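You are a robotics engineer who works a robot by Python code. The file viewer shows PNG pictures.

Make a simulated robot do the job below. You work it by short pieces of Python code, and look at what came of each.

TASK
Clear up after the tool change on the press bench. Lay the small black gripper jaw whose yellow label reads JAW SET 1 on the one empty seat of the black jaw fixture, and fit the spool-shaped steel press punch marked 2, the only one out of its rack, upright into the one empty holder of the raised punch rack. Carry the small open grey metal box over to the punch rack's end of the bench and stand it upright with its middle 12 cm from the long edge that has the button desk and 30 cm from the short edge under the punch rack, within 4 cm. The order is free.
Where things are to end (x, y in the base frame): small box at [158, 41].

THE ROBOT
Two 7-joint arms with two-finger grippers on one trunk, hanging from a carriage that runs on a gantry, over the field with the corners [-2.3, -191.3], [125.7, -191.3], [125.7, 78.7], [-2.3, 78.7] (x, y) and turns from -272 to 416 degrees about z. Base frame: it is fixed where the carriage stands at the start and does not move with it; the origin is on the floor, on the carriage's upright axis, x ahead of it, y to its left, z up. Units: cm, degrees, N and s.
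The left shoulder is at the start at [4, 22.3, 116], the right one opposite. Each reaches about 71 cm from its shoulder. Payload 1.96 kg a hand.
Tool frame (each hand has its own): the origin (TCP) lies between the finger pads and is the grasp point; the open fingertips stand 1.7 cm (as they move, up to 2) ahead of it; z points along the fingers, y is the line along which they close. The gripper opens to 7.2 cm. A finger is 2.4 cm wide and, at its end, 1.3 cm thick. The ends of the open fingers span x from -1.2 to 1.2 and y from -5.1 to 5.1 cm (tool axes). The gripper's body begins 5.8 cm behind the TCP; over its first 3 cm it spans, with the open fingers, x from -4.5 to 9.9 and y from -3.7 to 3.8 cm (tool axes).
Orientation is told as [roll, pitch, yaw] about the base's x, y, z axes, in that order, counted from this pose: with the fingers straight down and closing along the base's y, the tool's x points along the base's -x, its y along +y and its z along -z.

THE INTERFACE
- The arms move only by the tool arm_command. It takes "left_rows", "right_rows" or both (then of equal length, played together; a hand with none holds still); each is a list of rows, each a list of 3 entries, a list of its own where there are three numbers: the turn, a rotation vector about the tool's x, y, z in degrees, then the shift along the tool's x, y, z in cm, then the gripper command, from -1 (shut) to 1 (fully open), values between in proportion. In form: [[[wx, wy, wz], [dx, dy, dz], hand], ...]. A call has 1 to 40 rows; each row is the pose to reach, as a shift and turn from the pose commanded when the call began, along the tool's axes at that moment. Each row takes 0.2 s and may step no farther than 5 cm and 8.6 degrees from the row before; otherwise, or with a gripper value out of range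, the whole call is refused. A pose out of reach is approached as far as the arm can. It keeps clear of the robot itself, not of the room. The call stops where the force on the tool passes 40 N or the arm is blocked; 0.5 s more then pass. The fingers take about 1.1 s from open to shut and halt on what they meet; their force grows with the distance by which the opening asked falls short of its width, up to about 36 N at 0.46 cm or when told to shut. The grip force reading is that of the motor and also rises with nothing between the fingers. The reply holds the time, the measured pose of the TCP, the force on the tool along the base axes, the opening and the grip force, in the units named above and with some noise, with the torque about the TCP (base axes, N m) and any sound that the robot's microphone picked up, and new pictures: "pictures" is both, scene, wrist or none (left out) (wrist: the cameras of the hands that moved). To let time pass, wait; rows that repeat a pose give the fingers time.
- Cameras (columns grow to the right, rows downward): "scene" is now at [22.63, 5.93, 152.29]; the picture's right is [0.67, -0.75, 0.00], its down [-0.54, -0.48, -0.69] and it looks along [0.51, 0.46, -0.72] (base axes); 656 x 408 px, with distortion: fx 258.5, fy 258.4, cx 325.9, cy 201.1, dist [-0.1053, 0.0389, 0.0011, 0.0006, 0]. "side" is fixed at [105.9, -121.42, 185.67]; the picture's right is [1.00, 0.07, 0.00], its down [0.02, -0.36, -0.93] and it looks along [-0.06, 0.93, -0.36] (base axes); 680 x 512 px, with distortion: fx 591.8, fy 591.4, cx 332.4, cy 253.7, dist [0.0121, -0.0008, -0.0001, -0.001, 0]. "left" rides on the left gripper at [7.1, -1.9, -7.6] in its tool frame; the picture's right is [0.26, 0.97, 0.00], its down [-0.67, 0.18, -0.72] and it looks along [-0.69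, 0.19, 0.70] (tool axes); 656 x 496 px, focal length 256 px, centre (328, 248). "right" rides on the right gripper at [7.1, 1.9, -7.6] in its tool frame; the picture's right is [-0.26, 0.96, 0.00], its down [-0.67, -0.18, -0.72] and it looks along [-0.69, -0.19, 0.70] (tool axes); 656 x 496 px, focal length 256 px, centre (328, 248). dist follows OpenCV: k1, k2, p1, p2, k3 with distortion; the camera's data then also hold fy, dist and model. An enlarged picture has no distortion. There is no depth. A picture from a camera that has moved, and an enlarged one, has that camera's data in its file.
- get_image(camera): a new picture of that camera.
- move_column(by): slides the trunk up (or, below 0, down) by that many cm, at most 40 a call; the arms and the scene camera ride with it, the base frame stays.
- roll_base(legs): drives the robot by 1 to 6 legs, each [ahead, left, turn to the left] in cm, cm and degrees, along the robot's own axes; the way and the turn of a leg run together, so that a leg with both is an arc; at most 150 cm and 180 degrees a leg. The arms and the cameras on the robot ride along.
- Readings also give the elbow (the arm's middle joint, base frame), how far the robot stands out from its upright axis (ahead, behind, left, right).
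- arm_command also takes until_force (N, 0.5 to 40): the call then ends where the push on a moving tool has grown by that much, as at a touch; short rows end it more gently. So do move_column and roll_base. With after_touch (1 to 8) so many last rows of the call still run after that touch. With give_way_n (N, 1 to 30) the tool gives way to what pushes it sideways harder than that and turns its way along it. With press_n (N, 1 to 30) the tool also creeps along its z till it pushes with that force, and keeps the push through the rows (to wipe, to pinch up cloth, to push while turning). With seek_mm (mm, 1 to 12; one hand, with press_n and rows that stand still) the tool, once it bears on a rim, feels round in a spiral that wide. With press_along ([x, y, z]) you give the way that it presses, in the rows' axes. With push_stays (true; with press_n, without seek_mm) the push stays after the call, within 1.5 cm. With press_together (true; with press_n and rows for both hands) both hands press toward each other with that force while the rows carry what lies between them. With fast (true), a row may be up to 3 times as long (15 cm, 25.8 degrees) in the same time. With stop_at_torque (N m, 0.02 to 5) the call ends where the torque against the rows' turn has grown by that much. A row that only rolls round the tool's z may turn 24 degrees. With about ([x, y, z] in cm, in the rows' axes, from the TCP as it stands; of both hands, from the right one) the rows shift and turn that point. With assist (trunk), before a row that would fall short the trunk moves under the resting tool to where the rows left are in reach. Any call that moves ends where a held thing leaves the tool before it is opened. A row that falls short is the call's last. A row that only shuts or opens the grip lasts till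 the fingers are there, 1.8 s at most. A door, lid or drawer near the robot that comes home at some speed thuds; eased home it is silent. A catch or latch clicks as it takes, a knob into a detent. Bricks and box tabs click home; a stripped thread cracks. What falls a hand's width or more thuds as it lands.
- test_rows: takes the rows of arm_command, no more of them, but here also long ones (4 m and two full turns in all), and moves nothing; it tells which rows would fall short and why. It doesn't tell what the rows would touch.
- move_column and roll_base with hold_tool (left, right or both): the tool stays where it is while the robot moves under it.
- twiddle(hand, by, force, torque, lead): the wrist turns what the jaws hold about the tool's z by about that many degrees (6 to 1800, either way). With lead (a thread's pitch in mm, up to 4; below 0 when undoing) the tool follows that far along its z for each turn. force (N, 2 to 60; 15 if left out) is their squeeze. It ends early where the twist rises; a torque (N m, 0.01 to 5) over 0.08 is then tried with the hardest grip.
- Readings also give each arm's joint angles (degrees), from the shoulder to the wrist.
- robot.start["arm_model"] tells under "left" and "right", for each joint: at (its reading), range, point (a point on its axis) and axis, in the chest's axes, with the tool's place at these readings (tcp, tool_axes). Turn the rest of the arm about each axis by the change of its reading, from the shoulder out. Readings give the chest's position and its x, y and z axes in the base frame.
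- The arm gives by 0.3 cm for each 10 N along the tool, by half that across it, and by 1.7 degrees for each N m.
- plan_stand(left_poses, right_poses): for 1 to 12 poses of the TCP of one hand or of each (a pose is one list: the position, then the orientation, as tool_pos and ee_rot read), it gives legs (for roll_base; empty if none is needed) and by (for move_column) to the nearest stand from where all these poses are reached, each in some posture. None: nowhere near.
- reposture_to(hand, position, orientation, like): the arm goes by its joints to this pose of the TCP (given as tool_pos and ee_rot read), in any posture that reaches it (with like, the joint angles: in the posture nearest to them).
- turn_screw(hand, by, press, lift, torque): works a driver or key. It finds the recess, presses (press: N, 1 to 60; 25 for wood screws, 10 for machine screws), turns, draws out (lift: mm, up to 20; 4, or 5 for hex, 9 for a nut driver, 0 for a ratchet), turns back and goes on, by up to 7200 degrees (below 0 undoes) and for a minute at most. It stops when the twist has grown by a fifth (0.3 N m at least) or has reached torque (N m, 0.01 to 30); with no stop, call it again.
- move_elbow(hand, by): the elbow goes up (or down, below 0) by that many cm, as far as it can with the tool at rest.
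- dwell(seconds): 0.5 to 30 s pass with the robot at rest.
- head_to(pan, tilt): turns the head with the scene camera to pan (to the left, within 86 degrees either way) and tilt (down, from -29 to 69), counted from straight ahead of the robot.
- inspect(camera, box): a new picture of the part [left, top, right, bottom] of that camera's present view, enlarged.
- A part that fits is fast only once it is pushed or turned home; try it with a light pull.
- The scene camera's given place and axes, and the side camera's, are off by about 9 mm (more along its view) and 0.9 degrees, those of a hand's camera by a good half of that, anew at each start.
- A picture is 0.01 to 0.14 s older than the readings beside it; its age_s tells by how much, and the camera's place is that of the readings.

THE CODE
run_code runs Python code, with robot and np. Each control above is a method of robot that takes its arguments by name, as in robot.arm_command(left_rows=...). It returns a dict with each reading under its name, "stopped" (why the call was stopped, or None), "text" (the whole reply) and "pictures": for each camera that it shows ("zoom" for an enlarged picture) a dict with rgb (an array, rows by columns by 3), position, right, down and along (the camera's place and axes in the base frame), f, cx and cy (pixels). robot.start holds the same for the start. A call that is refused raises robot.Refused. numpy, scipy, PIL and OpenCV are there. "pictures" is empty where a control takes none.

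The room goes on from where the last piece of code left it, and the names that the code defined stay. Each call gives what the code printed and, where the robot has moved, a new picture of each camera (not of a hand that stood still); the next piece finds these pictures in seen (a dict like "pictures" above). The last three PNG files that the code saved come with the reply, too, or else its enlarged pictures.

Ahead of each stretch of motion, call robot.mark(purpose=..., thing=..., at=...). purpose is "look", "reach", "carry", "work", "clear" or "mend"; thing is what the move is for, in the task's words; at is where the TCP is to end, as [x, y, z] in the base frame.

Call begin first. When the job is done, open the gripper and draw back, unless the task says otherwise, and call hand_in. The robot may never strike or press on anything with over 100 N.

Request:
begin()

```text
The code runs in /workdir/runs/start0.
time_s: 0.0
left_tool_pos: [31.06, 34.71, 118.61]
left_ee_rot: [0.0, 0.0, 0.0]
left_ft_force: [0.2, 0.1, -0.4]
left_moment: [0.02, 0.03, 0.03]
left_gripper_width: 7.2
left_grip_force: 0.0
left_joint angles: [169.6, -10.2, -45.3, 105.8, -43.3, -68.6, -3.1]
left_elbow: [10.43, 19.39, 141.11]
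right_tool_pos: [30.87, 3.58, 116.11]
right_ee_rot: [0.0, -0.1, 0.1]
right_ft_force: [-0.9, -0.3, -0.1]
right_moment: [0.0, -0.03, -0.02]
right_gripper_width: 7.2
right_grip_force: 0.1
right_joint angles: [153.6, -8.1, 65.5, 85.0, 58.0, -65.3, 8.5]
right_elbow: [16.48, -16.21, 138.39]
trunk travel left (down, up): [-48.3, 35.7]
robot x, y, heading: [0.01, 0.12, -0.1]
stands out: [35.6, 9.4, 39.9, 28.0]
chest position: [-0.0, 0.07, 116.07]
chest axes: [[1.0, 0.0, 0.0], [0.0, 1.0, 0.0], [0.0, 0.0, 1.0]]
head pan, tilt: [41.8, 46.4]
at 0 s; pictures: scene, right, left, side
```

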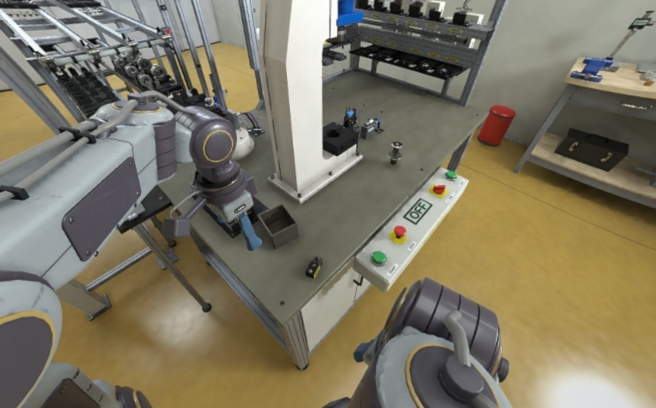

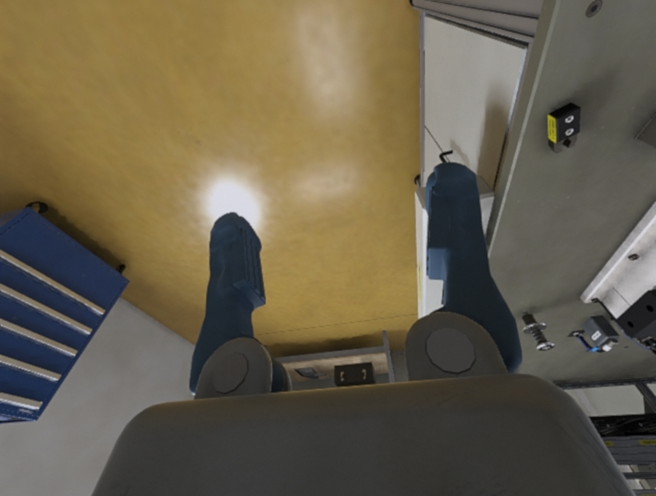

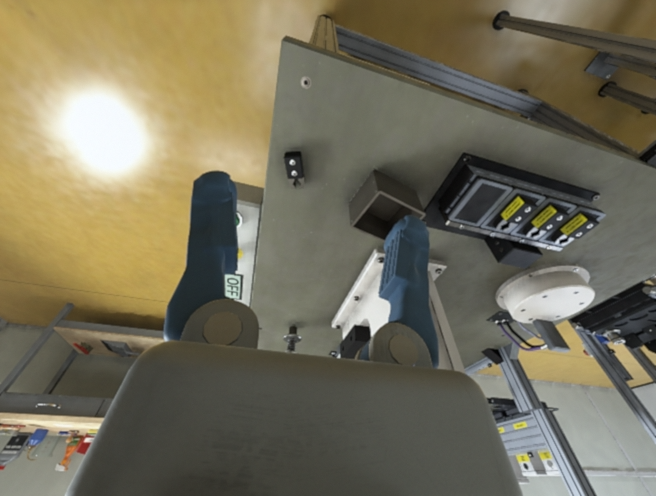

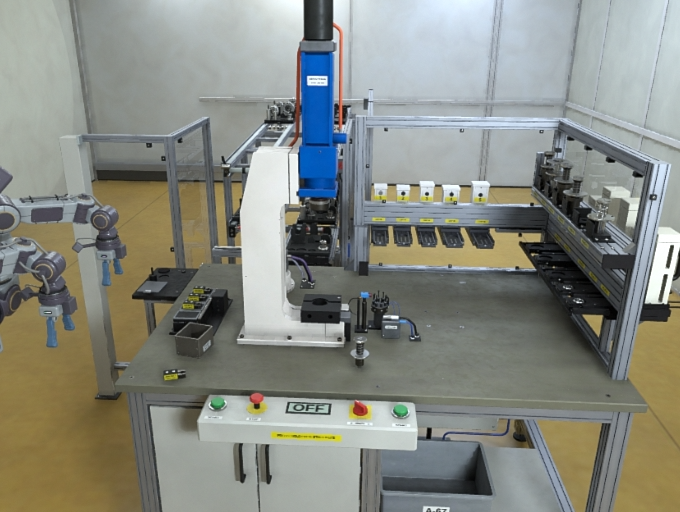

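```python
import json
from PIL import Image
print(robot.start.keys())
for k,p in robot.start['pictures'].items():
    print(k,{a:(b if a!='rgb' else b.shape) for a,b in p.items()})
print(robot.start['arm_model'])
Z={}
def zoom(cam,box,name):
    r=robot.inspect(camera=cam,box=box)
    p=r['pictures']['zoom']; Z[name]=p
    Image.fromarray(p['rgb']).save(name+'.png')
    print(name,{a:(b if a!='rgb' else b.shape) for a,b in p.items()})
    return p
zoom('side',[130,260,290,400],'s_left')
zoom('side',[500,130,680,340],'s_rack')
zoom('left',[420,140,620,280],'l_fix')
```

```text
dict_keys(['stopped', 'text', 'time_s', 'left_tool_pos', 'left_ee_rot', 'left_ft_force', 'left_moment', 'left_gripper_width', 'left_grip_force', 'left_joint angles', 'left_elbow', 'right_tool_pos', 'right_ee_rot', 'right_ft_force', 'right_moment', 'right_gripper_width', 'right_grip_force', 'right_joint angles', 'right_elbow', 'trunk travel left (down, up)', 'robot x, y, heading', 'stands out', 'chest position', 'chest axes', 'head pan, tilt', 'pictures', 'arm_model'])
scene {'position': array([ 22.63,   5.93, 152.29]), 'right': array([ 0.6662, -0.7458,  0.    ]), 'down': array([-0.5402, -0.4825, -0.6895]), 'along': array([ 0.5142,  0.4593, -0.7243]), 'f': 258.5, 'cx': 325.9, 'cy': 201.1, 'fy': 258.4, 'dist': array([-0.1053,  0.0389,  0.0011,  0.0006,  0.    ]), 'model': 'radial', 'age_s': 0.026, 'rgb': (408, 656, 3)}
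right {'position': array([ 23.8 ,   5.44, 123.64]), 'right': array([2.616e-01, 9.651e-01, 8.000e-04]), 'down': array([ 0.6723, -0.1828,  0.7173]), 'along': array([ 0.6924, -0.1872, -0.6968]), 'f': 255.5, 'cx': 328.0, 'cy': 248.0, 'age_s': 0.027, 'rgb': (496, 656, 3)}
left {'position': array([ 24.1 ,  32.89, 126.1 ]), 'right': array([-2.634e-01,  9.647e-01,  1.000e-04]), 'down': array([0.6739, 0.1839, 0.7156]), 'along': array([ 0.6903,  0.1887, -0.6986]), 'f': 255.5, 'cx': 328.0, 'cy': 248.0, 'age_s': 0.041, 'rgb': (496, 656, 3)}
side {'position': array([ 105.9 , -121.42,  185.67]), 'right': array([0.9978, 0.0668, 0.    ]), 'down': array([ 0.0238, -0.3555, -0.9344]), 'along': array([-0.0624,  0.9323, -0.3563]), 'f': 591.8, 'cx': 332.4, 'cy': 253.7, 'fy': 591.4, 'dist': array([ 0.0121, -0.0008, -0.0001, -0.001 ,  0.    ]), 'model': 'radial', 'age_s': 0.121, 'rgb': (512, 680, 3)}
{'left': {'at': [169.6, -10.17, -45.31, 105.75, -43.28, -68.56, -3.13], 'range': [[-66.0, 170.0], [-23.0, 147.0], [-147.0, 147.0], [2.0, 144.0], [-84.0, 84.0], [-115.0, 115.0], [-172.0, 172.0]], 'point': [[4.0, 15.79, 0.0], [4.0, 22.27, 0.0], [5.39, 20.89, 7.57], [10.61, 19.61, 25.22], [24.67, 34.38, 22.37], [31.12, 34.73, 19.84], [31.12, 34.73, 14.34]], 'axis': [[0.0, -1.0, 0.0], [-0.9836, 0.0, 0.1806], [-0.1777, 0.1766, -0.9681], [-0.6769, 0.6922, 0.2505], [0.365, 0.02, 0.9308], [0.0546, -0.9985, 0.0001], [0.0, 0.0001, 1.0]], 'slides': [False, False, False, False, False, False, False], 'tcp': [31.12, 34.73, 2.54], 'tool_axes': [[-1.0, 0.0, 0.0], [0.0, 1.0, -0.0001], [0.0, -0.0001, -1.0]]}, 'right': {'at': [153.61, -8.08, 65.53, 85.04, 57.97, -65.31, 8.48], 'range': [[-66.0, 170.0], [-23.0, 147.0], [-147.0, 147.0], [2.0, 144.0], [-84.0, 84.0], [-115.0, 115.0], [-172.0, 172.0]], 'point': [[4.0, -15.79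, 0.0], [4.0, -22.27, 0.0], [7.44, -21.17, 6.94], [16.34, -16.1, 22.28], [24.64, 2.63, 20.3], [30.89, 3.57, 17.41], [30.9, 3.57, 11.91]], 'axis': [[0.0, -1.0, 0.0], [0.8958, 0.0, -0.4445], [0.4401, 0.1405, 0.8869], [-0.8412, 0.4101, 0.3525], [-0.4113, -0.0621, -0.9094], [0.1485, -0.9889, 0.0004], [0.0019, -0.0001, -1.0]], 'slides': [False, False, False, False, False, False, False], 'tcp': [30.92, 3.56, 0.11], 'tool_axes': [[-1.0, -0.001, -0.0019], [-0.001, 1.0, -0.0001], [0.0019, -0.0001, -1.0]]}}
s_left {'position': array([ 105.9 , -121.42,  185.67]), 'right': array([0.9978, 0.0668, 0.    ]), 'down': array([ 0.0238, -0.3555, -0.9344]), 'along': array([-0.0624,  0.9323, -0.3563]), 'f': 2170.5, 'cx': 787.8, 'cy': -23.3, 'age_s': 0.121, 'rgb': (513, 680, 3)}
s_rack {'position': array([ 105.9 , -121.42,  185.67]), 'right': array([0.9978, 0.0668, 0.    ]), 'down': array([ 0.0238, -0.3555, -0.9344]), 'along': array([-0.0624,  0.9323, -0.3563]), 'f': 1447.0, 'cx': -169.5, 'cy': 302.2, 'age_s': 0.121, 'rgb': (513, 680, 3)}
l_fix {'position': array([ 24.1 ,  32.89, 126.1 ]), 'right': array([-2.634e-01,  9.647e-01,  1.000e-04]), 'down': array([0.6739, 0.1839, 0.7156]), 'along': array([ 0.6903,  0.1887, -0.6986]), 'f': 838.2, 'cx': -301.8, 'cy': 372.6, 'age_s': 0.041, 'rgb': (496, 656, 3)}
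at 0 s; pictures: s_left.png, s_rack.png, l_fix.png
```

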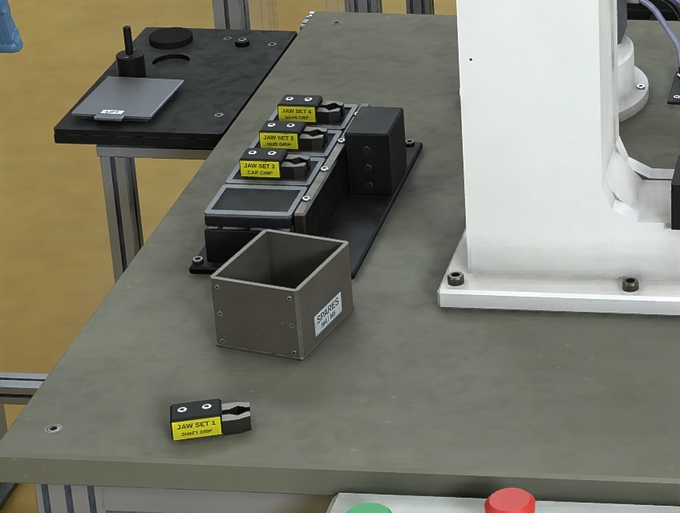

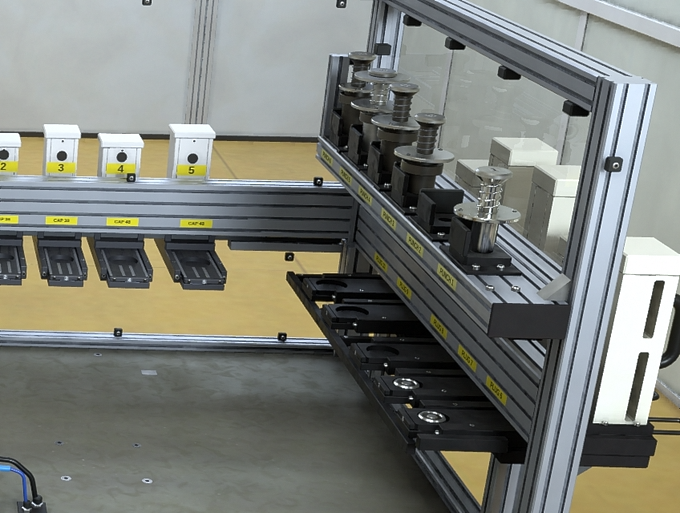

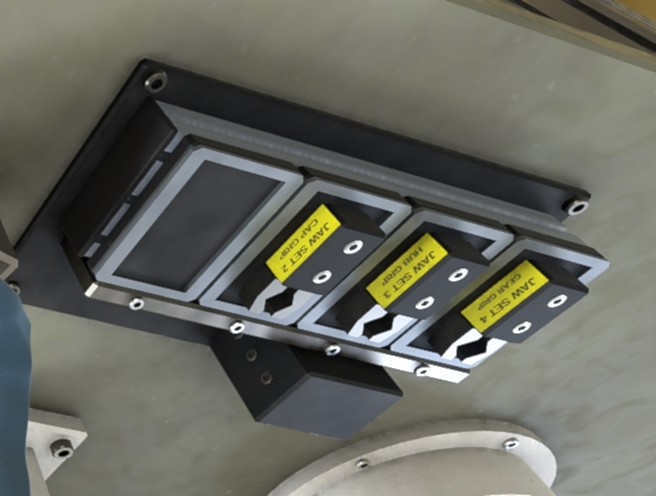

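```python
zoom('left',[250,130,350,205],'l_jaw')
zoom('right',[520,90,620,165],'r_jaw')
zoom('side',[150,350,210,395],'s_jaw')
```

```text
l_jaw {'position': array([ 24.1 ,  32.89, 126.1 ]), 'right': array([-2.634e-01,  9.647e-01,  1.000e-04]), 'down': array([0.6739, 0.1839, 0.7156]), 'along': array([ 0.6903,  0.1887, -0.6986]), 'f': 1676.3, 'cx': 511.7, 'cy': 776.1, 'age_s': 0.041, 'rgb': (496, 656, 3)}
r_jaw {'position': array([ 23.8 ,   5.44, 123.64]), 'right': array([2.616e-01, 9.651e-01, 8.000e-04]), 'down': array([ 0.6723, -0.1828,  0.7173]), 'along': array([ 0.6924, -0.1872, -0.6968]), 'f': 1676.3, 'cx': -1259.5, 'cy': 1038.5, 'age_s': 0.027, 'rgb': (496, 656, 3)}
s_jaw {'position': array([ 105.9 , -121.42,  185.67]), 'right': array([0.9978, 0.0668, 0.    ]), 'down': array([ 0.0238, -0.3555, -0.9344]), 'along': array([-0.0624,  0.9323, -0.3563]), 'f': 6728.7, 'cx': 2068.8, 'cy': -1092.8, 'age_s': 0.121, 'rgb': (513, 680, 3)}
at 0 s; pictures: l_jaw.png, r_jaw.png, s_jaw.png
```

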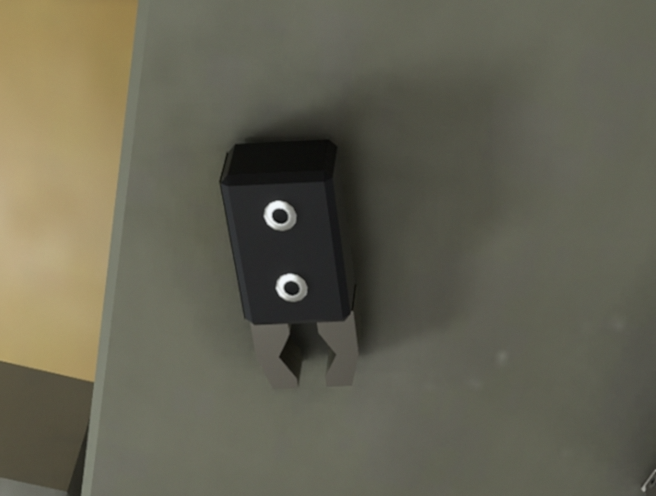

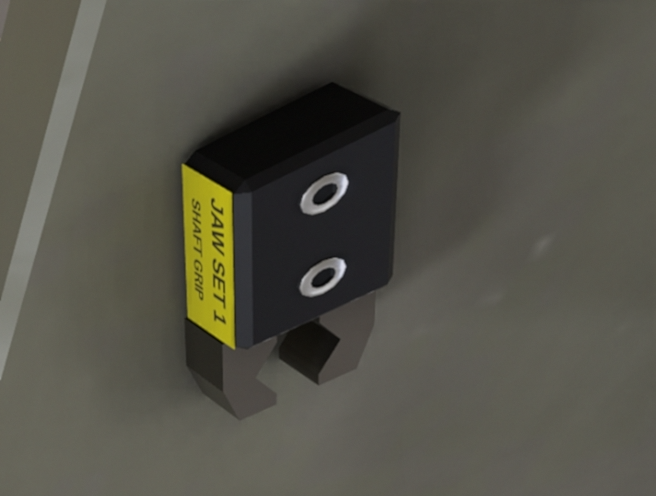

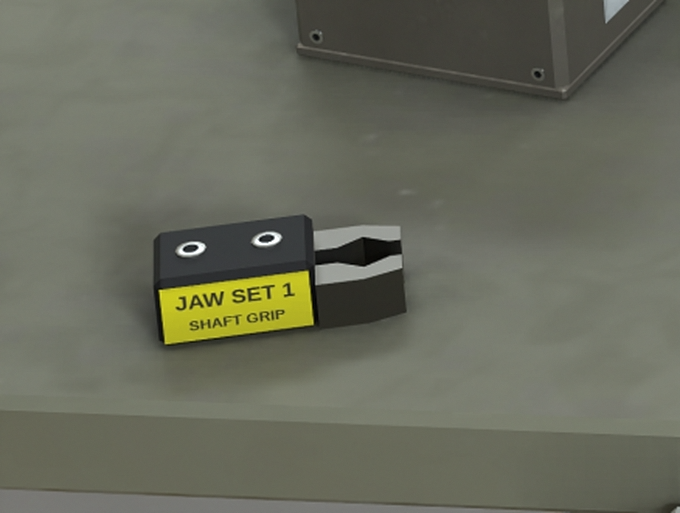

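```python
zoom('side',[325,325,395,378],'s_punch')
zoom('side',[560,185,640,245],'s_rack2')
zoom('scene',[365,130,425,175],'c_punch')
```

```text
s_punch {'position': array([ 105.9 , -121.42,  185.67]), 'right': array([0.9978, 0.0668, 0.    ]), 'down': array([ 0.0238, -0.3555, -0.9344]), 'along': array([-0.0624,  0.9323, -0.3563]), 'f': 5729.7, 'cx': 72.6, 'cy': -691.0, 'age_s': 0.121, 'rgb': (513, 680, 3)}
s_rack2 {'position': array([ 105.9 , -121.42,  185.67]), 'right': array([0.9978, 0.0668, 0.    ]), 'down': array([ 0.0238, -0.3555, -0.9344]), 'along': array([-0.0624,  0.9323, -0.3563]), 'f': 5053.5, 'cx': -1942.2, 'cy': 586.7, 'age_s': 0.121, 'rgb': (513, 680, 3)}
c_punch {'position': array([ 22.63,   5.93, 152.29]), 'right': array([ 0.6662, -0.7458,  0.    ]), 'down': array([-0.5402, -0.4825, -0.6895]), 'along': array([ 0.5142,  0.4593, -0.7243]), 'f': 2285.5, 'cx': -293.8, 'cy': 643.5, 'age_s': 0.026, 'rgb': (412, 656, 3)}
at 0 s; pictures: s_punch.png, s_rack2.png, c_punch.png
```

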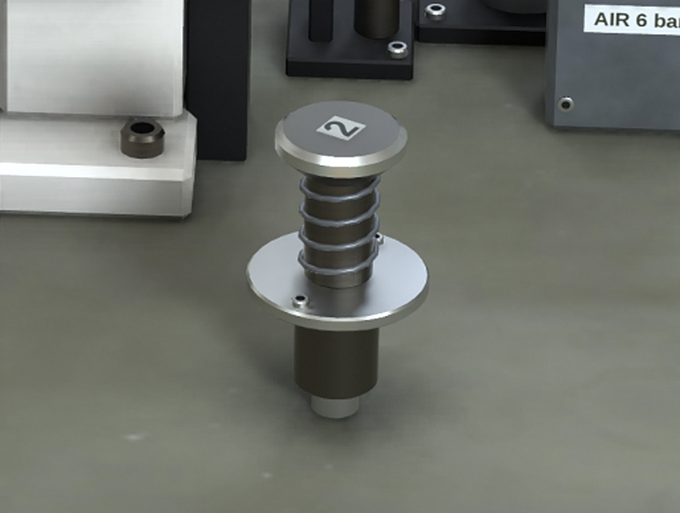

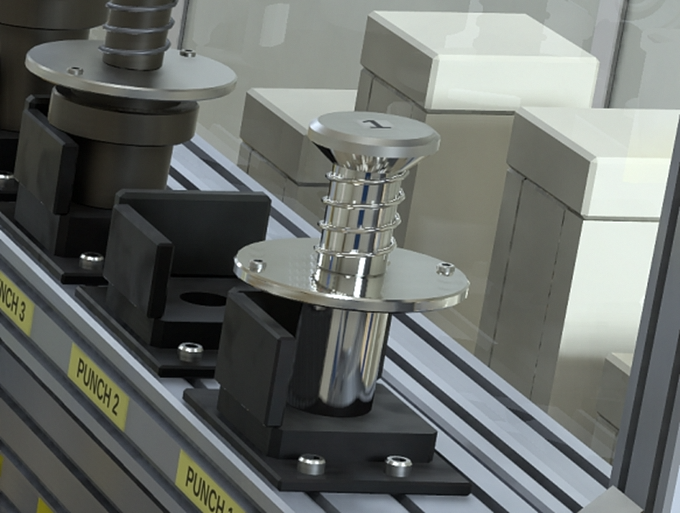

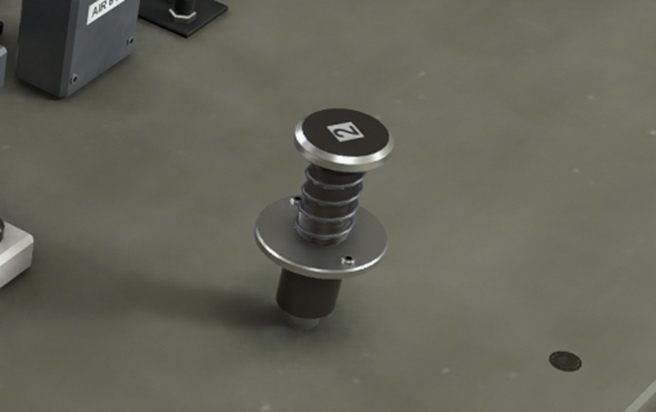

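```python
zoom('side',[160,280,250,360],'s_box')
zoom('left',[335,160,445,245],'l_box')
zoom('scene',[240,195,340,285],'c_box')
```

```text
s_box {'position': array([ 105.9 , -121.42,  185.67]), 'right': array([0.9978, 0.0668, 0.    ]), 'down': array([ 0.0238, -0.3555, -0.9344]), 'along': array([-0.0624,  0.9323, -0.3563]), 'f': 3798.3, 'cx': 1156.0, 'cy': -168.9, 'age_s': 0.121, 'rgb': (513, 680, 3)}
l_box {'position': array([ 24.1 ,  32.89, 126.1 ]), 'right': array([-2.634e-01,  9.647e-01,  1.000e-04]), 'down': array([0.6739, 0.1839, 0.7156]), 'along': array([ 0.6903,  0.1887, -0.6986]), 'f': 1491.2, 'cx': -33.8, 'cy': 513.5, 'age_s': 0.041, 'rgb': (496, 656, 3)}
c_box {'position': array([ 22.63,   5.93, 152.29]), 'right': array([ 0.6662, -0.7458,  0.    ]), 'down': array([-0.5402, -0.4825, -0.6895]), 'along': array([ 0.5142,  0.4593, -0.7243]), 'f': 1157.9, 'cx': 492.7, 'cy': 27.6, 'age_s': 0.026, 'rgb': (412, 656, 3)}
at 0 s; pictures: s_box.png, l_box.png, c_box.png
```

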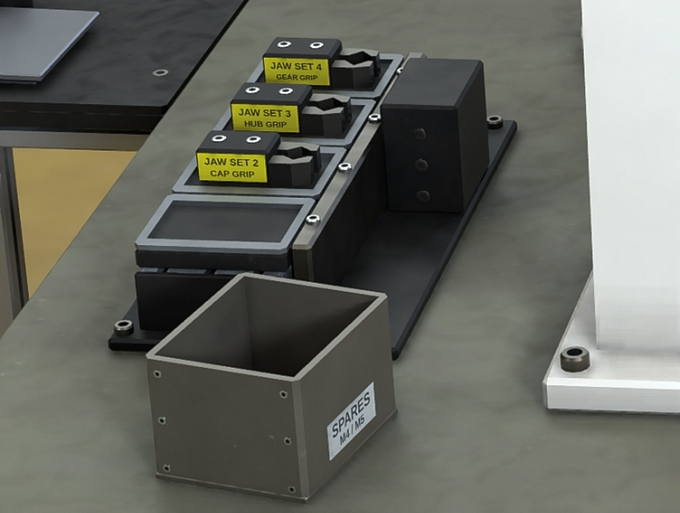

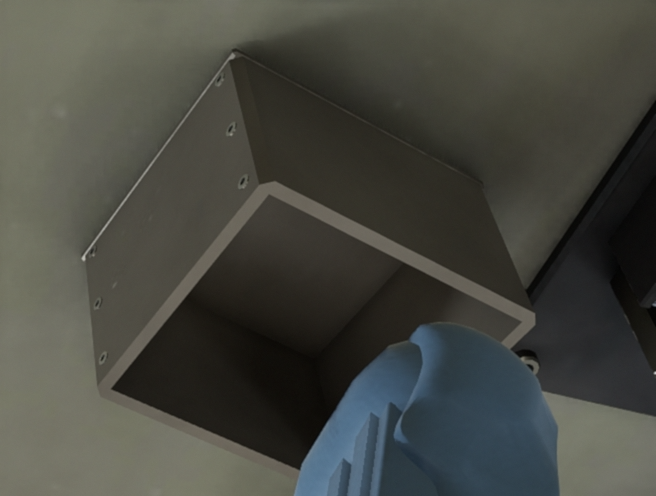

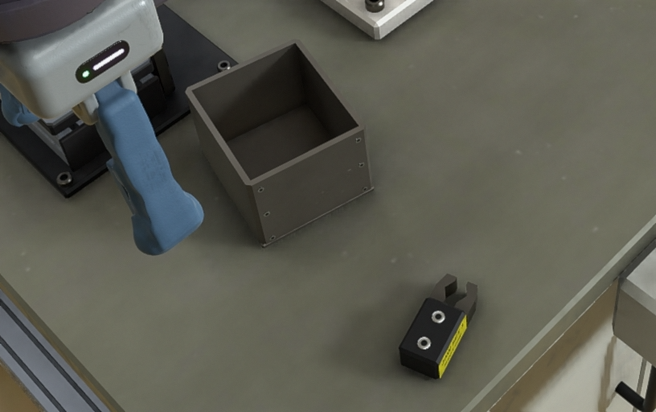

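```python
import cv2
from scipy.spatial.transform import Rotation as Rot
from scipy.optimize import least_squares
np.set_printoptions(precision=2,suppress=True,linewidth=160)
S=robot.start['pictures']
def ray(p,u,v):
    fy=p.get('fy',p['f'])
    if 'dist' in p and p['dist'] is not None:
        K=np.array([[p['f'],0,p['cx']],[0,fy,p['cy']],[0,0,1]])
        x,y=cv2.undistortPoints(np.array([[[u,v]]],float),K,np.array(p['dist'],float))[0,0]
    else:
        x=(u-p['cx'])/p['f'];y=(v-p['cy'])/fy
    d=x*p['right']+y*p['down']+p['along']
    return np.array(p['position'],float),d/np.linalg.norm(d)
def tri(obs):
    A=np.zeros((3,3));b=np.zeros(3);rs=[ray(*o) for o in obs]
    for o,d in rs:
        M=np.eye(3)-np.outer(d,d);A+=M;b+=M@o
    X=np.linalg.solve(A,b)
    return X,np.array([np.linalg.norm(np.cross(X-o,d)) for o,d in rs])
def onz(p,u,v,z):
    o,d=ray(p,u,v);return o+d*(z-o[2])/d[2]
print('screw1',tri([(Z['l_jaw'],280,215),(Z['r_jaw'],324,193),(Z['s_jaw'],190,248),(Z['c_box'],424,343)]))
print('screw2',tri([(Z['l_jaw'],291,287),(Z['r_jaw'],322,277),(Z['s_jaw'],266,239),(Z['c_box'],438,316)]))
print('box top A',tri([(Z['l_box'],264,183),(Z['s_box'],148,355),(Z['c_box'],248,184)]))
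print('box top B',tri([(Z['l_box'],98,392),(Z['s_box'],297,381),(Z['c_box'],364,128)]))
print('box top D',tri([(Z['l_box'],535,318),(Z['s_box'],243,273),(Z['c_box'],186,89)]))
print('box top C',tri([(Z['s_box'],386,295),(Z['c_box'],297,40)]))
print('box bot A',tri([(Z['l_box'],234,51),(Z['s_box'],156,477),(Z['c_box'],263,246)]))
print('box bot B',tri([(Z['l_box'],82,259),(Z['s_box'],306,502),(Z['c_box'],374,189)]))
print('punch top',tri([(Z['s_punch'],341,127),(Z['c_punch'],345,131)]))
print('punch bottom',tri([(Z['s_punch'],335,408),(Z['c_punch'],302,319)]))
print('corner screw',tri([(S['left'],306,82),(S['right'],594,8),(Z['s_left'],54,428),(S['scene'],282,302)]))
print('jaw2 screw1',tri([(Z['l_fix'],352,247),(Z['s_box'],219,138)]))
print('jaw2 screw2',tri([(Z['l_fix'],322,277),(Z['s_box'],252,139)]))
for a,b in [((194,146),(136,243)),((304,177),(168,196)),((193,300),(316,199)),((93,279),(287,248))]:
    print('seat',tri([(Z['l_fix'],*a),(Z['s_box'],*b)]))
```

```text
screw1 (array([44.94, 32.66, 87.21]), array([0.06, 0.96, 0.7 , 1.04]))
screw2 (array([46.84, 33.28, 87.2 ]), array([0.09, 0.96, 0.71, 1.05]))
box top A (array([43.79, 46.16, 92.19]), array([0.41, 0.64, 0.88]))
box top B (array([51.99, 44.25, 92.  ]), array([0.43, 0.6 , 0.79]))
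box top D (array([45.98, 55.39, 92.22]), array([0.51, 0.69, 0.98]))
box top C (array([54.29, 52.47, 92.79]), array([0.6, 0.6]))
box bot A (array([43.67, 46.15, 85.18]), array([0.4 , 0.79, 0.93]))
box bot B (array([52.03, 44.1 , 85.18]), array([0.45, 0.7 , 0.84]))
punch top (array([103.72,  41.31,  95.82]), array([0.22, 0.22]))
punch bottom (array([103.74,  41.22,  85.53]), array([0.28, 0.28]))
corner screw (array([33.84, 32.52, 85.07]), array([0.12, 0.96, 0.81, 1.18]))
jaw2 screw1 (array([39.79, 70.38, 92.64]), array([0.33, 0.33]))
jaw2 screw2 (array([41.71, 70.36, 92.67]), array([0.35, 0.35]))
seat (array([37.89, 60.8 , 90.69]), array([0.25, 0.25]))
seat (array([37.82, 66.9 , 90.68]), array([0.4, 0.4]))
seat (array([46.1 , 67.21, 90.54]), array([0.31, 0.31]))
seat (array([46.23, 60.97, 90.62]), array([0.27, 0.27]))
at 0 s; pictures: none, as the robot has not moved
```

```python
zoom('scene',[260,95,400,215],'c_press')
zoom('side',[230,270,430,370],'s_press')
zoom('right',[510,230,656,370],'r_press')
```

```text
c_press {'position': array([ 22.63,   5.93, 152.29]), 'right': array([ 0.67, -0.75,  0.  ]), 'down': array([-0.54, -0.48, -0.69]), 'along': array([ 0.51,  0.46, -0.72]), 'f': 864.9, 'cx': 313.9, 'cy': 364.6, 'age_s': 0.026, 'rgb': (412, 656, 3)}
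s_press {'position': array([ 105.9 , -121.42,  185.67]), 'right': array([1.  , 0.07, 0.  ]), 'down': array([ 0.02, -0.36, -0.93]), 'along': array([-0.06,  0.93, -0.36]), 'f': 2013.1, 'cx': 348.0, 'cy': 30.9, 'age_s': 0.121, 'rgb': (513, 680, 3)}
r_press {'position': array([ 23.8 ,   5.44, 123.64]), 'right': array([0.26, 0.97, 0.  ]), 'down': array([ 0.67, -0.18,  0.72]), 'along': array([ 0.69, -0.19, -0.7 ]), 'f': 905.3, 'cx': -506.1, 'cy': 63.8, 'age_s': 0.027, 'rgb': (496, 656, 3)}
at 0 s; pictures: c_press.png, s_press.png, r_press.png
```

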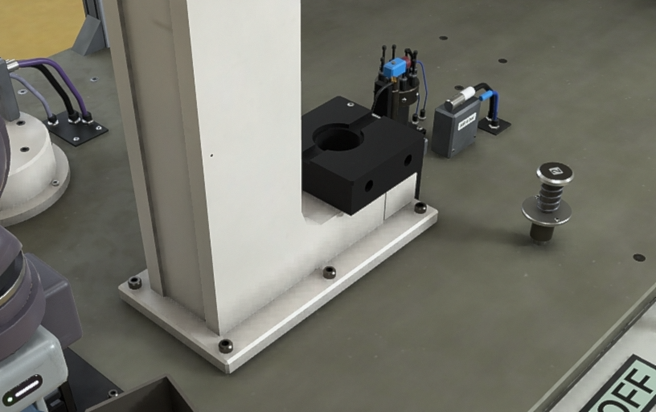

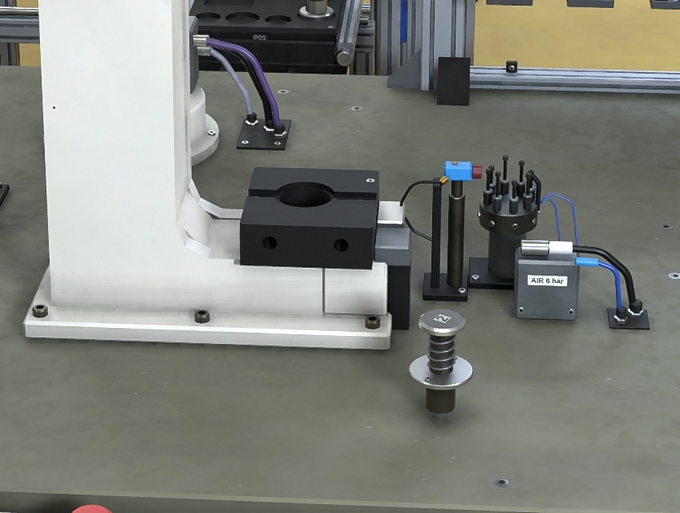

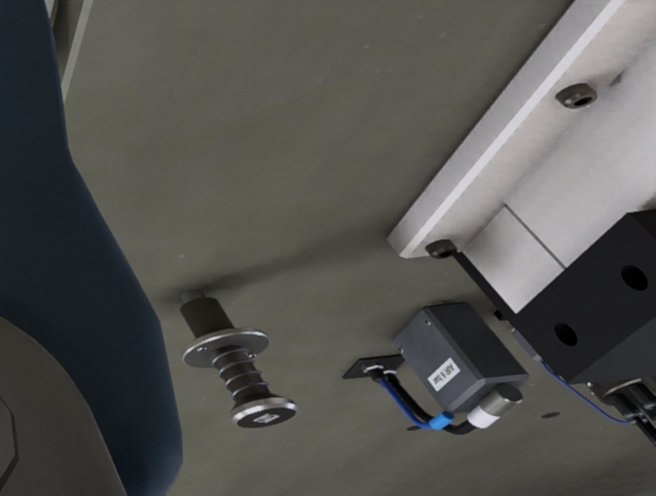

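```python
zoom('left',[270,240,460,365],'l_press')
zoom('scene',[340,0,510,125],'c_rack')
zoom('side',[500,290,680,425],'s_corner')
```

```text
l_press {'position': array([ 24.1 ,  32.89, 126.1 ]), 'right': array([-0.26,  0.96,  0.  ]), 'down': array([0.67, 0.18, 0.72]), 'along': array([ 0.69,  0.19, -0.7 ]), 'f': 882.3, 'cx': 200.3, 'cy': 59.8, 'age_s': 0.041, 'rgb': (496, 656, 3)}
c_rack {'position': array([ 22.63,   5.93, 152.29]), 'right': array([ 0.67, -0.75,  0.  ]), 'down': array([-0.54, -0.48, -0.69]), 'along': array([ 0.51,  0.46, -0.72]), 'f': 758.5, 'cx': 16.3, 'cy': 637.2, 'age_s': 0.026, 'rgb': (412, 656, 3)}
s_corner {'position': array([ 105.9 , -121.42,  185.67]), 'right': array([1.  , 0.07, 0.  ]), 'down': array([ 0.02, -0.36, -0.93]), 'along': array([-0.06,  0.93, -0.36]), 'f': 2243.9, 'cx': -635.0, 'cy': -136.6, 'age_s': 0.121, 'rgb': (513, 680, 3)}
at 0 s; pictures: l_press.png, c_rack.png, s_corner.png
```

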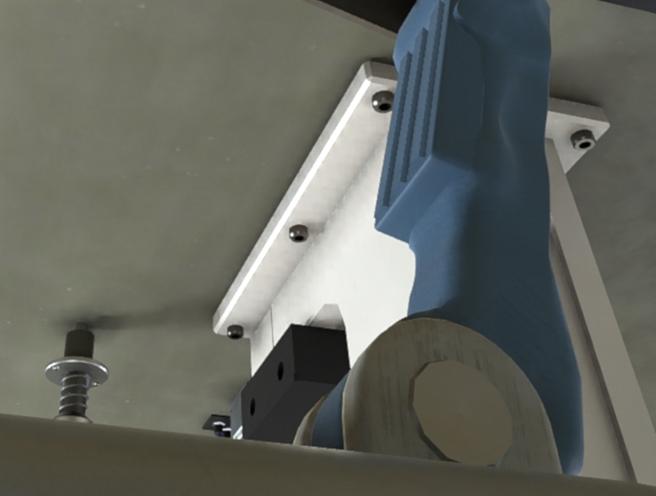

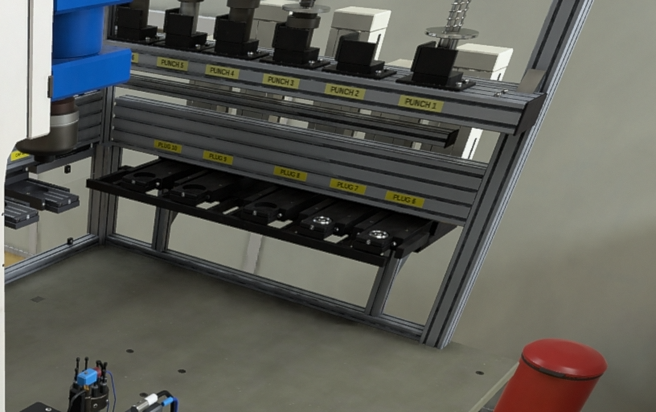

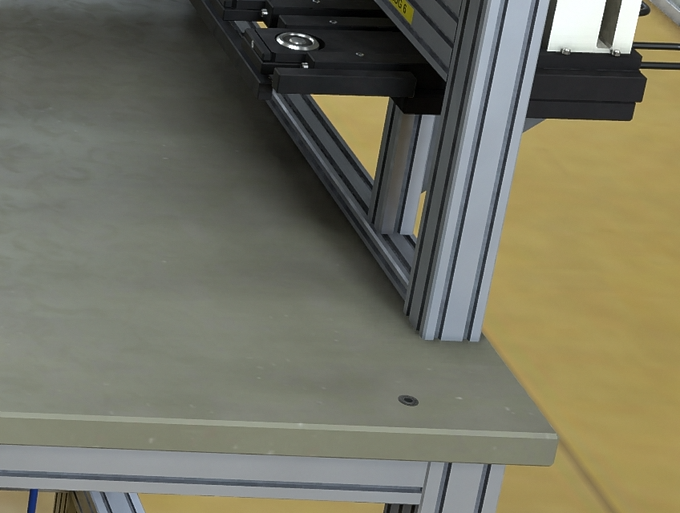

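```python
CAMS=['scene','side','left','right']
def camof(n): return {'c':'scene','s':'side','l':'left','r':'right'}[n[0]]
Z['c0']=S['scene'];Z['s0']=S['side'];Z['l0']=S['left'];Z['r0']=S['right']
OBS={
'j1a':[('l_jaw',280,215),('r_jaw',324,193),('s_jaw',190,248),('c_box',424,343)],
'j1b':[('l_jaw',291,287),('r_jaw',322,277),('s_jaw',266,239),('c_box',438,316)],
'bA':[('l_box',264,183),('s_box',148,355),('c_box',248,184)],
'bB':[('l_box',98,392),('s_box',297,381),('c_box',364,128)],
'bD':[('l_box',535,318),('s_box',243,273),('c_box',186,89)],
'bC':[('s_box',386,295),('c_box',297,40)],
'bA0':[('l_box',234,51),('s_box',156,477),('c_box',263,246)],
'bB0':[('l_box',82,259),('s_box',306,502),('c_box',374,189)],
'ptop':[('s_punch',341,127),('c_punch',345,131),('r_press',266,418)],
't1':[('l0',306,82),('r0',594,8),('s_left',54,428),('c0',282,302)],
't2':[('c_punch',565,361),('s_press',502,483)],
't3':[('c_rack',480,373),('s_corner',408,400)],
'j2a':[('l_fix',352,247),('s_box',219,138)],
'j2b':[('l_fix',322,277),('s_box',252,139)],
'j3a':[('l_fix',458,275),('s_box',252,90)],
'j3b':[('l_fix',424,303),('s_box',286,91)],
'j4a':[('l_fix',558,301),('s_box',284,44)],
'j4b':[('l_fix',521,328),('s_box',316,45)],
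'pb1':[('c_press',226,345),('s_press',40,308),('l_press',383,104)],
'pb2':[('c_press',330,271),('s_press',202,313),('l_press',299,236),('r_press',579,99)],
'pb3':[('c_press',421,206),('s_press',373,319),('l_press',235,334),('r_press',443,251)],
'pb4':[('c_press',135,281),('l_press',585,142)],
'h1':[('c_press',369,185),('s_press',269,243),('l_press',280,371),('r_press',634,278)],
'h2':[('c_press',407,159),('s_press',341,245),('l_press',252,407),('r_press',566,334)],
'fb1':[('l_fix',156,82),('s_box',123,325),('c_box',64,178)],
'plug6':[('c_rack',378,235),('s_corner',297,41)],
'lab2':[('c_rack',345,92),('s_rack2',99,386)],
'lab1':[('c_rack',421,104),('s_rack',447,277)],
'dot':[('c_press',212,155),('s_press',54,107)],
'fs1':[('l_fix',137,304),('s_box',313,218)],
'fs2':[('l_fix',237,328),('s_box',345,166)],
'fs3':[('l_fix',333,350),('s_box',374,117)],
}
CORR={c:np.zeros(6) for c in CAMS}
def cpose(p,cam,corr=None):
    c=(corr or CORR)[cam]
    R=np.array([p['right'],p['down'],p['along']],float).T
    U,_,Vt=np.linalg.svd(R);R=U@Vt
    return np.array(p['position'],float)+R@c[:3], R@Rot.from_rotvec(np.radians(c[3:])).as_matrix()
def norm_xy(p,u,v):
    fy=p.get('fy',p['f'])
    if p.get('dist') is not None:
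        K=np.array([[p['f'],0,p['cx']],[0,fy,p['cy']],[0,0,1]])
        return cv2.undistortPoints(np.array([[[u,v]]],float),K,np.array(p['dist'],float))[0,0]
    return np.array([(u-p['cx'])/p['f'],(v-p['cy'])/fy])
def cray(n,u,v):
    p=Z[n];o,R=cpose(p,camof(n));d=R@np.r_[norm_xy(p,u,v),1];return o,d/np.linalg.norm(d)
def ctri(obs):
    A=np.zeros((3,3));b=np.zeros(3);rs=[cray(*o) for o in obs]
    for o,d in rs:
        M=np.eye(3)-np.outer(d,d);A+=M;b+=M@o
    X=np.linalg.solve(A,b)
    return X,np.array([np.linalg.norm(np.cross(X-o,d)) for o,d in rs])
def conz(n,u,v,z,ax=2):
    o,d=cray(n,u,v);return o+d*(z-o[ax])/d[ax]
def cproj(n,X):
    p=Z[n];o,R=cpose(p,camof(n));q=(np.atleast_2d(X)-o)@R
    if p.get('dist') is not None:
        K=np.array([[p['f'],0,p['cx']],[0,p['fy'],p['cy']],[0,0,1]])
        return cv2.projectPoints(q,np.zeros(3),np.zeros(3),K,np.array(p['dist'],float))[0][:,0]
    return np.c_[q[:,0]/q[:,2]*p['f']+p['cx'],q[:,1]/q[:,2]*p['f']+p['cy']]
SAMEZ=[['t1','t2','t3'],['pb1','pb2','pb3','pb4'],['j2a','j2b','j3a','j3b','j4a','j4b'],['bA','bB','bC','bD'],['j1a','j1b'],['lab1','lab2']]
PRI=[]  # (point,axis,value,sigma)
PT={}
def BA(verbose=True):
    names=list(OBS);X0=np.array([ctri(OBS[n])[0] for n in names])
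    ob=[(i,o[0],norm_xy(Z[o[0]],o[1],o[2])) for i,n in enumerate(names) for o in OBS[n]]
    nat={'scene':258,'side':592,'left':256,'right':256}
    def f(x):
        corr={c:x[6*k:6*k+6] for k,c in enumerate(CAMS)};X=x[24:].reshape(-1,3);r=[];cache={}
        for i,n,xy in ob:
            if n not in cache: cache[n]=cpose(Z[n],camof(n),corr)
            o,R=cache[n];q=(X[i]-o)@R
            s=np.sqrt((1.0/Z[n]['f'])**2+(0.15/nat[camof(n)])**2+(0 if n[0]=='s' else (0.04/np.linalg.norm(X0[i]-o))**2+0.001**2))
            r+=list((q[:2]/q[2]-xy)/s)
        for c in CAMS:
            sg=np.array([.55,.55,.9,.55,.55,.55])*(1 if c in('scene','side') else .6)
            r+=list(corr[c]/sg)
        for g in SAMEZ:
            zs=np.array([X[names.index(n),2] for n in g if n in names]);r+=list((zs-zs.mean())/0.03)
        for n,a,v,s in PRI: r.append((X[names.index(n),a]-v)/s)
        return np.array(r)
    res=least_squares(f,np.r_[np.concatenate([CORR[c] for c in CAMS]),X0.ravel()],loss='soft_l1',f_scale=2)
    x=res.x;sd=np.sqrt(np.diag(np.linalg.inv(res.jac.T@res.jac)))
    for k,c in enumerate(CAMS): CORR[c]=x[6*k:6*k+6];print(c,CORR[c],sd[6*k:6*k+6])
    r=f(x)
    for i,n in enumerate(names):
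        PT[n]=x[24+3*i:27+3*i]
        if verbose is True or (verbose and n in verbose): print(n,PT[n],sd[24+3*i:27+3*i],np.array([np.hypot(*r[2*k:2*k+2]) for k,o in enumerate(ob) if o[0]==i]))
BA()
```

```text
scene [-0.42  0.36 -0.55  0.08 -0.42 -0.63] [0.34 0.34 0.4  0.23 0.21 0.18]
side [-0.09  0.14  0.2   0.2   0.21  0.04] [0.5  0.46 0.83 0.15 0.18 0.12]
left [ 0.25  0.14 -0.18 -0.2  -0.11 -0.13] [0.3  0.25 0.38 0.16 0.23 0.17]
right [-0.19  0.18  0.92 -0.2  -0.08  0.09] [0.26 0.27 0.41 0.19 0.22 0.22]
j1a [45.14 32.79 87.16] [0.33 0.32 0.41] [0.08 0.11 0.18 0.61]
j1b [47.04 33.4  87.16] [0.33 0.32 0.41] [0.16 0.16 0.17 0.35]
bA [43.72 46.77 92.04] [0.35 0.36 0.42] [0.93 1.21 0.56]
bB [51.96 44.82 92.02] [0.36 0.36 0.42] [0.18 0.51 0.86]
bD [45.9  56.17 92.03] [0.36 0.41 0.42] [0.43 0.17 0.39]
bC [54.14 54.17 92.03] [0.38 0.42 0.42] [0.17 0.28]
bA0 [43.58 46.68 85.13] [0.35 0.37 0.45] [0.6  0.83 0.43]
bB0 [51.99 44.66 85.16] [0.36 0.37 0.44] [1.04 0.67 0.39]
ptop [104.15  42.92  95.33] [0.51 0.42 0.4 ] [0.2  0.15 0.26]
t1 [33.99 32.59 84.97] [0.32 0.34 0.43] [0.4  0.14 0.4  0.82]
t2 [109.81  32.16  84.96] [0.53 0.45 0.43] [0.37 0.37]
t3 [177.34  31.89  84.97] [0.91 0.64 0.43] [0.32 0.18]
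j2a [40.17 71.23 92.67] [0.38 0.52 0.47] [0.15 0.14]
j2b [42.1  71.24 92.67] [0.38 0.52 0.47] [0.36 0.27]
j3a [40.17 77.86 92.67] [0.39 0.58 0.47] [0.16 0.2 ]
j3b [42.18 77.85 92.67] [0.39 0.57 0.47] [0.16 0.24]
j4a [40.18 84.52 92.67] [0.4  0.63 0.47] [0.09 0.2 ]
j4b [42.18 84.45 92.67] [0.41 0.63 0.47] [0.2  0.18]
pb1 [63.46 56.41 87.57] [0.4  0.43 0.44] [0.35 0.73 0.29]
pb2 [79.93 56.39 87.57] [0.45 0.45 0.44] [0.47 0.85 0.31 0.24]
pb3 [97.08 56.33 87.56] [0.52 0.47 0.44] [0.23 0.61 0.18 0.5 ]
pb4 [63.43 71.56 87.56] [0.44 0.52 0.44] [0.64 0.39]
h1 [86.78 56.67 95.64] [0.47 0.44 0.42] [0.52 0.56 0.13 0.2 ]
h2 [93.89 56.71 95.62] [0.5  0.46 0.42] [0.85 0.42 0.44 0.09]
fb1 [37.4  60.65 86.25] [0.36 0.46 0.48] [0.11 0.05 0.24]
plug6 [174.13  56.9  103.85] [0.9  0.71 0.45] [0.31 0.14]
lab2 [173.04  69.34 123.64] [0.89 0.73 0.42] [0.15 0.01]
lab1 [173.05  56.39 123.64] [0.88 0.67 0.42] [0.26 0.11]
dot [ 65.64  58.3  108.9 ] [0.41 0.44 0.4 ] [0.12 0.11]
fs1 [47.29 64.66 91.11] [0.38 0.47 0.45] [0.01 0.01]
fs2 [47.33 71.27 91.12] [0.39 0.52 0.47] [0.03 0.03]
fs3 [47.3  77.88 91.13] [0.4  0.57 0.48] [0.17 0.16]
at 0 s; pictures: none, as the robot has not moved
```

```python
print('table corner near-right',conz('s_corner',557,435,85))
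print('table corner near-left',conz('l0',282,40,85))
for a,b in [((194,146),(136,243)),((304,177),(168,196)),((193,300),(316,199)),((93,279),(287,248))]:
    print('seat',ctri([('l_fix',*a),('s_box',*b)]))
print('desk', [ctri(o) for o in [[('c0',378,257),('s0',217,402)],[('c0',451,174),('s0',400,409)],[('c0',400,231),('s0',256,397)]]])
print('desk corners',[conz('s0',u,v,84) for u,v in [(198,421),(417,429),(208,395),(412,403)]])
print('flange1',ctri([('c_rack',451,33),('s_rack2',352,272)]))
print('post',conz('s_corner',423,340,85),conz('s_corner',478,341,85),conz('s_corner',404,314,85))
zoom('scene',[405,0,485,40],'c_rack2')
zoom('left',[440,165,545,245],'l_seat')
zoom('side',[168,285,218,325],'s_seat')
```

```text
table corner near-right [186.89  27.87  85.  ]
table corner near-left [30.28 28.69 85.  ]
seat (array([38.25, 61.42, 90.82]), array([0.11, 0.11]))
seat (array([38.18, 67.64, 90.75]), array([0.04, 0.04]))
seat (array([46.52, 67.93, 90.63]), array([0.01, 0.01]))
seat (array([46.64, 61.59, 90.75]), array([0.04, 0.04]))
desk [(array([63.25, 22.07, 84.41]), array([0.01, 0.01])), (array([116.13,  21.73,  84.68]), array([0.09, 0.09])), (array([74.72, 21.87, 86.62]), array([0.11, 0.11]))]
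desk corners [array([60.02, 13.48, 84.  ]), array([120.37,  13.74,  84.  ]), array([59.53, 25.96, 84.  ]), array([119.77,  25.71,  84.  ])]
flange1 (array([176.78,  56.61, 132.25]), array([0.01, 0.01]))
post [181.67  40.6   85.  ] [186.07  40.74  85.  ] [181.57  44.51  85.  ]
c_rack2 {'position': array([ 22.63,   5.93, 152.29]), 'right': array([ 0.67, -0.75,  0.  ]), 'down': array([-0.54, -0.48, -0.69]), 'along': array([ 0.51,  0.46, -0.72]), 'f': 1923.9, 'cx': -616.5, 'cy': 1641.7, 'age_s': 0.026, 'rgb': (412, 656, 3)}
l_seat {'position': array([ 24.1 ,  32.89, 126.1 ]), 'right': array([-0.26,  0.96,  0.  ]), 'down': array([0.67, 0.18, 0.72]), 'along': array([ 0.69,  0.19, -0.7 ]), 'f': 1584.3, 'cx': -691.9, 'cy': 514.6, 'age_s': 0.041, 'rgb': (496, 656, 3)}
s_seat {'position': array([ 105.9 , -121.42,  185.67]), 'right': array([1.  , 0.07, 0.  ]), 'down': array([ 0.02, -0.36, -0.93]), 'along': array([-0.06,  0.93, -0.36]), 'f': 7596.6, 'cx': 2126.7, 'cy': -401.8, 'age_s': 0.121, 'rgb': (513, 680, 3)}
at 0 s; pictures: c_rack2.png, l_seat.png, s_seat.png
```

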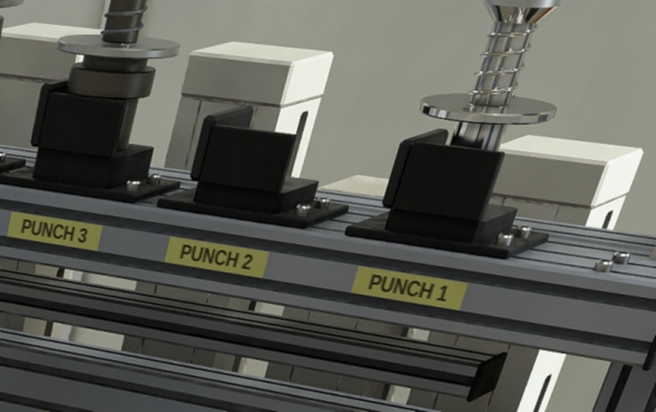

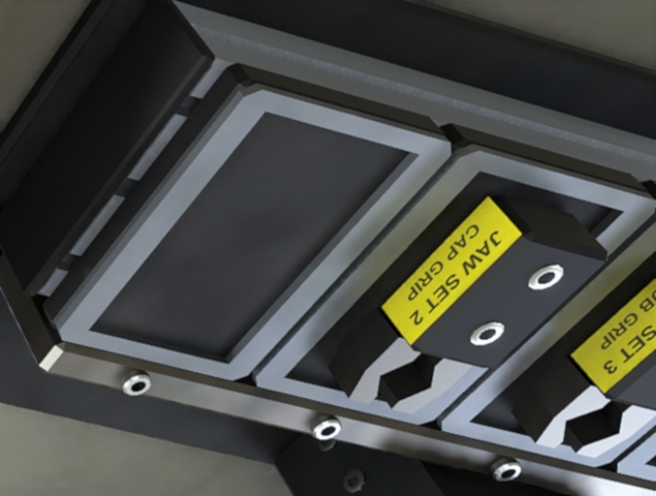

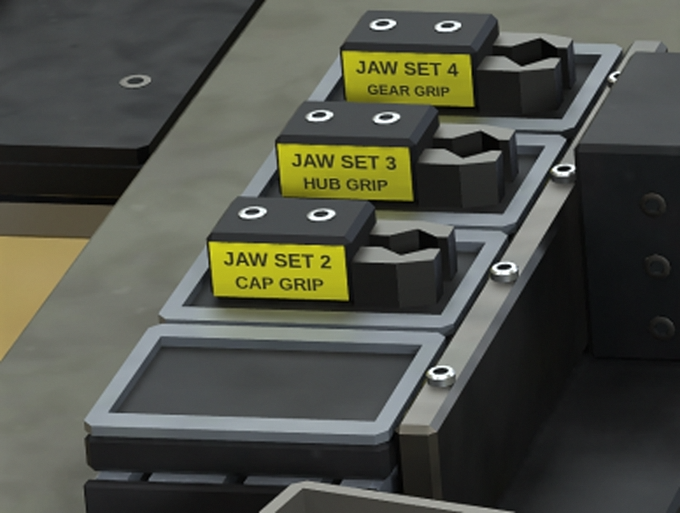

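```python
print('white post foot',conz('s0',107,397,0))
print('side table',[ctri(o) for o in [[('s_left',55,128),('c0',120,224)],[('s_left',214,137),('c0',170,200)]]])
print('rack top bar',conz('s0',668,163,40.6,1),conz('s0',650,163,40.6,1), 'rail end',conz('s_rack',490,303,173,0),conz('s_rack',570,303,181.6,0))
print('holder2 screw',ctri([('c_rack2',303,206),('s_rack2',190,347)]))
print('holder1 screws',ctri([('c_rack2',505,237),('s_rack2',311,459)]),ctri([('c_rack2',524,228),('s_rack2',398,461)]))
print('hole',conz('s_rack2',205,298,69.34,1),conz('s_rack2',180,297,69.34,1))
print('punch1 top',conz('s_rack2',374,124,56.4,1))
for nm,u,v in [('headL',275,137),('headR',408,140),('flL',247,276),('flR',429,280),('bodyL',294,380),('bodyR',378,382),('pinL',311,405),('pinR',359,406),('shaftL',306,274),('shaftR',372,276)]:
    print(nm,conz('s_punch',u,v,42.92,1))
R0=np.diag([-1.,1,-1])
def Rof(rpy): return Rot.from_euler('xyz',rpy,degrees=True).as_matrix()@R0
def rpyof(R): return Rot.from_matrix(R@R0.T).as_euler('xyz',degrees=True)
print(robot.plan_stand(left_poses=[[41.15,64.6,92.3,0,0,0],[41.15,64.6,102,0,0,0]],right_poses=[[47.9,45.9,89.5,0,0,-13.3],[47.9,45.9,100,0,0,-13.3]])['text'])
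print(robot.plan_stand(left_poses=[[176.8,69.3,136,0,-45,0],[176.8,69.3,142,0,-45,0]],right_poses=[[158,36.3,89.5,0,0,0]])['text'])
print(robot.plan_stand(left_poses=[[176.8,69.3,136,0,-45,0],[176.8,69.3,142,0,-45,0]])['text'])
print(robot.plan_stand(right_poses=[[176.8,69.3,136,0,-45,30],[176.8,69.3,142,0,-45,30]])['text'])
print(robot.plan_stand(left_poses=[[104.1,42.9,95,0,-45,0]])['text'])
zoom('side',[0,120,220,420],'s_robot')
```

```text
white post foot [-32.55 142.73   0.  ]
side table [(array([12.07, 91.83, 86.06]), array([1.17, 1.17])), (array([29.79, 90.94, 85.56]), array([0.71, 0.71]))]
rack top bar [185.25  40.6  152.29] [180.62  40.6  152.24] rail end [173.    42.03 125.5 ] [181.6   40.99 126.11]
holder2 screw (array([174.75,  65.29, 126.64]), array([0.07, 0.07]))
holder1 screws (array([174.74,  52.34, 126.63]), array([0.03, 0.03])) (array([177.73,  52.31, 126.67]), array([0.07, 0.07]))
hole [176.52  69.34 127.28] [175.58  69.34 127.3 ]
punch1 top [176.6   56.4  137.76]
headL [102.02  42.92  94.88]
headR [106.32  42.92  94.92]
flL [101.17  42.92  89.71]
flR [107.12  42.92  89.78]
bodyL [102.77  42.92  85.86]
bodyR [105.53  42.92  85.89]
pinL [103.34  42.92  84.94]
pinR [104.92  42.92  84.96]
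shaftL [103.1   42.92  89.86]
shaftR [105.26  42.92  89.86]
legs: [[15.0, 37.5, 0.0]]
by: 0.0
legs: [[120.0, 52.5, 0.0], [0.0, 0.0, -15.0]]
by: 10.0
legs: [[120.0, 37.5, 0.0]]
by: 30.0
legs: [[120.0, 75.0, 0.0], [0.0, 0.0, 15.0]]
by: 20.0
legs: [[52.5, 0.0, 0.0]]
by: 0.0
s_robot {'position': array([ 105.9 , -121.42,  185.67]), 'right': array([1.  , 0.07, 0.  ]), 'down': array([ 0.02, -0.36, -0.93]), 'along': array([-0.06,  0.93, -0.36]), 'f': 1013.4, 'cx': 594.7, 'cy': 228.6, 'age_s': 0.121, 'rgb': (513, 680, 3)}
at 0 s; pictures: scene, side, s_robot.png
```

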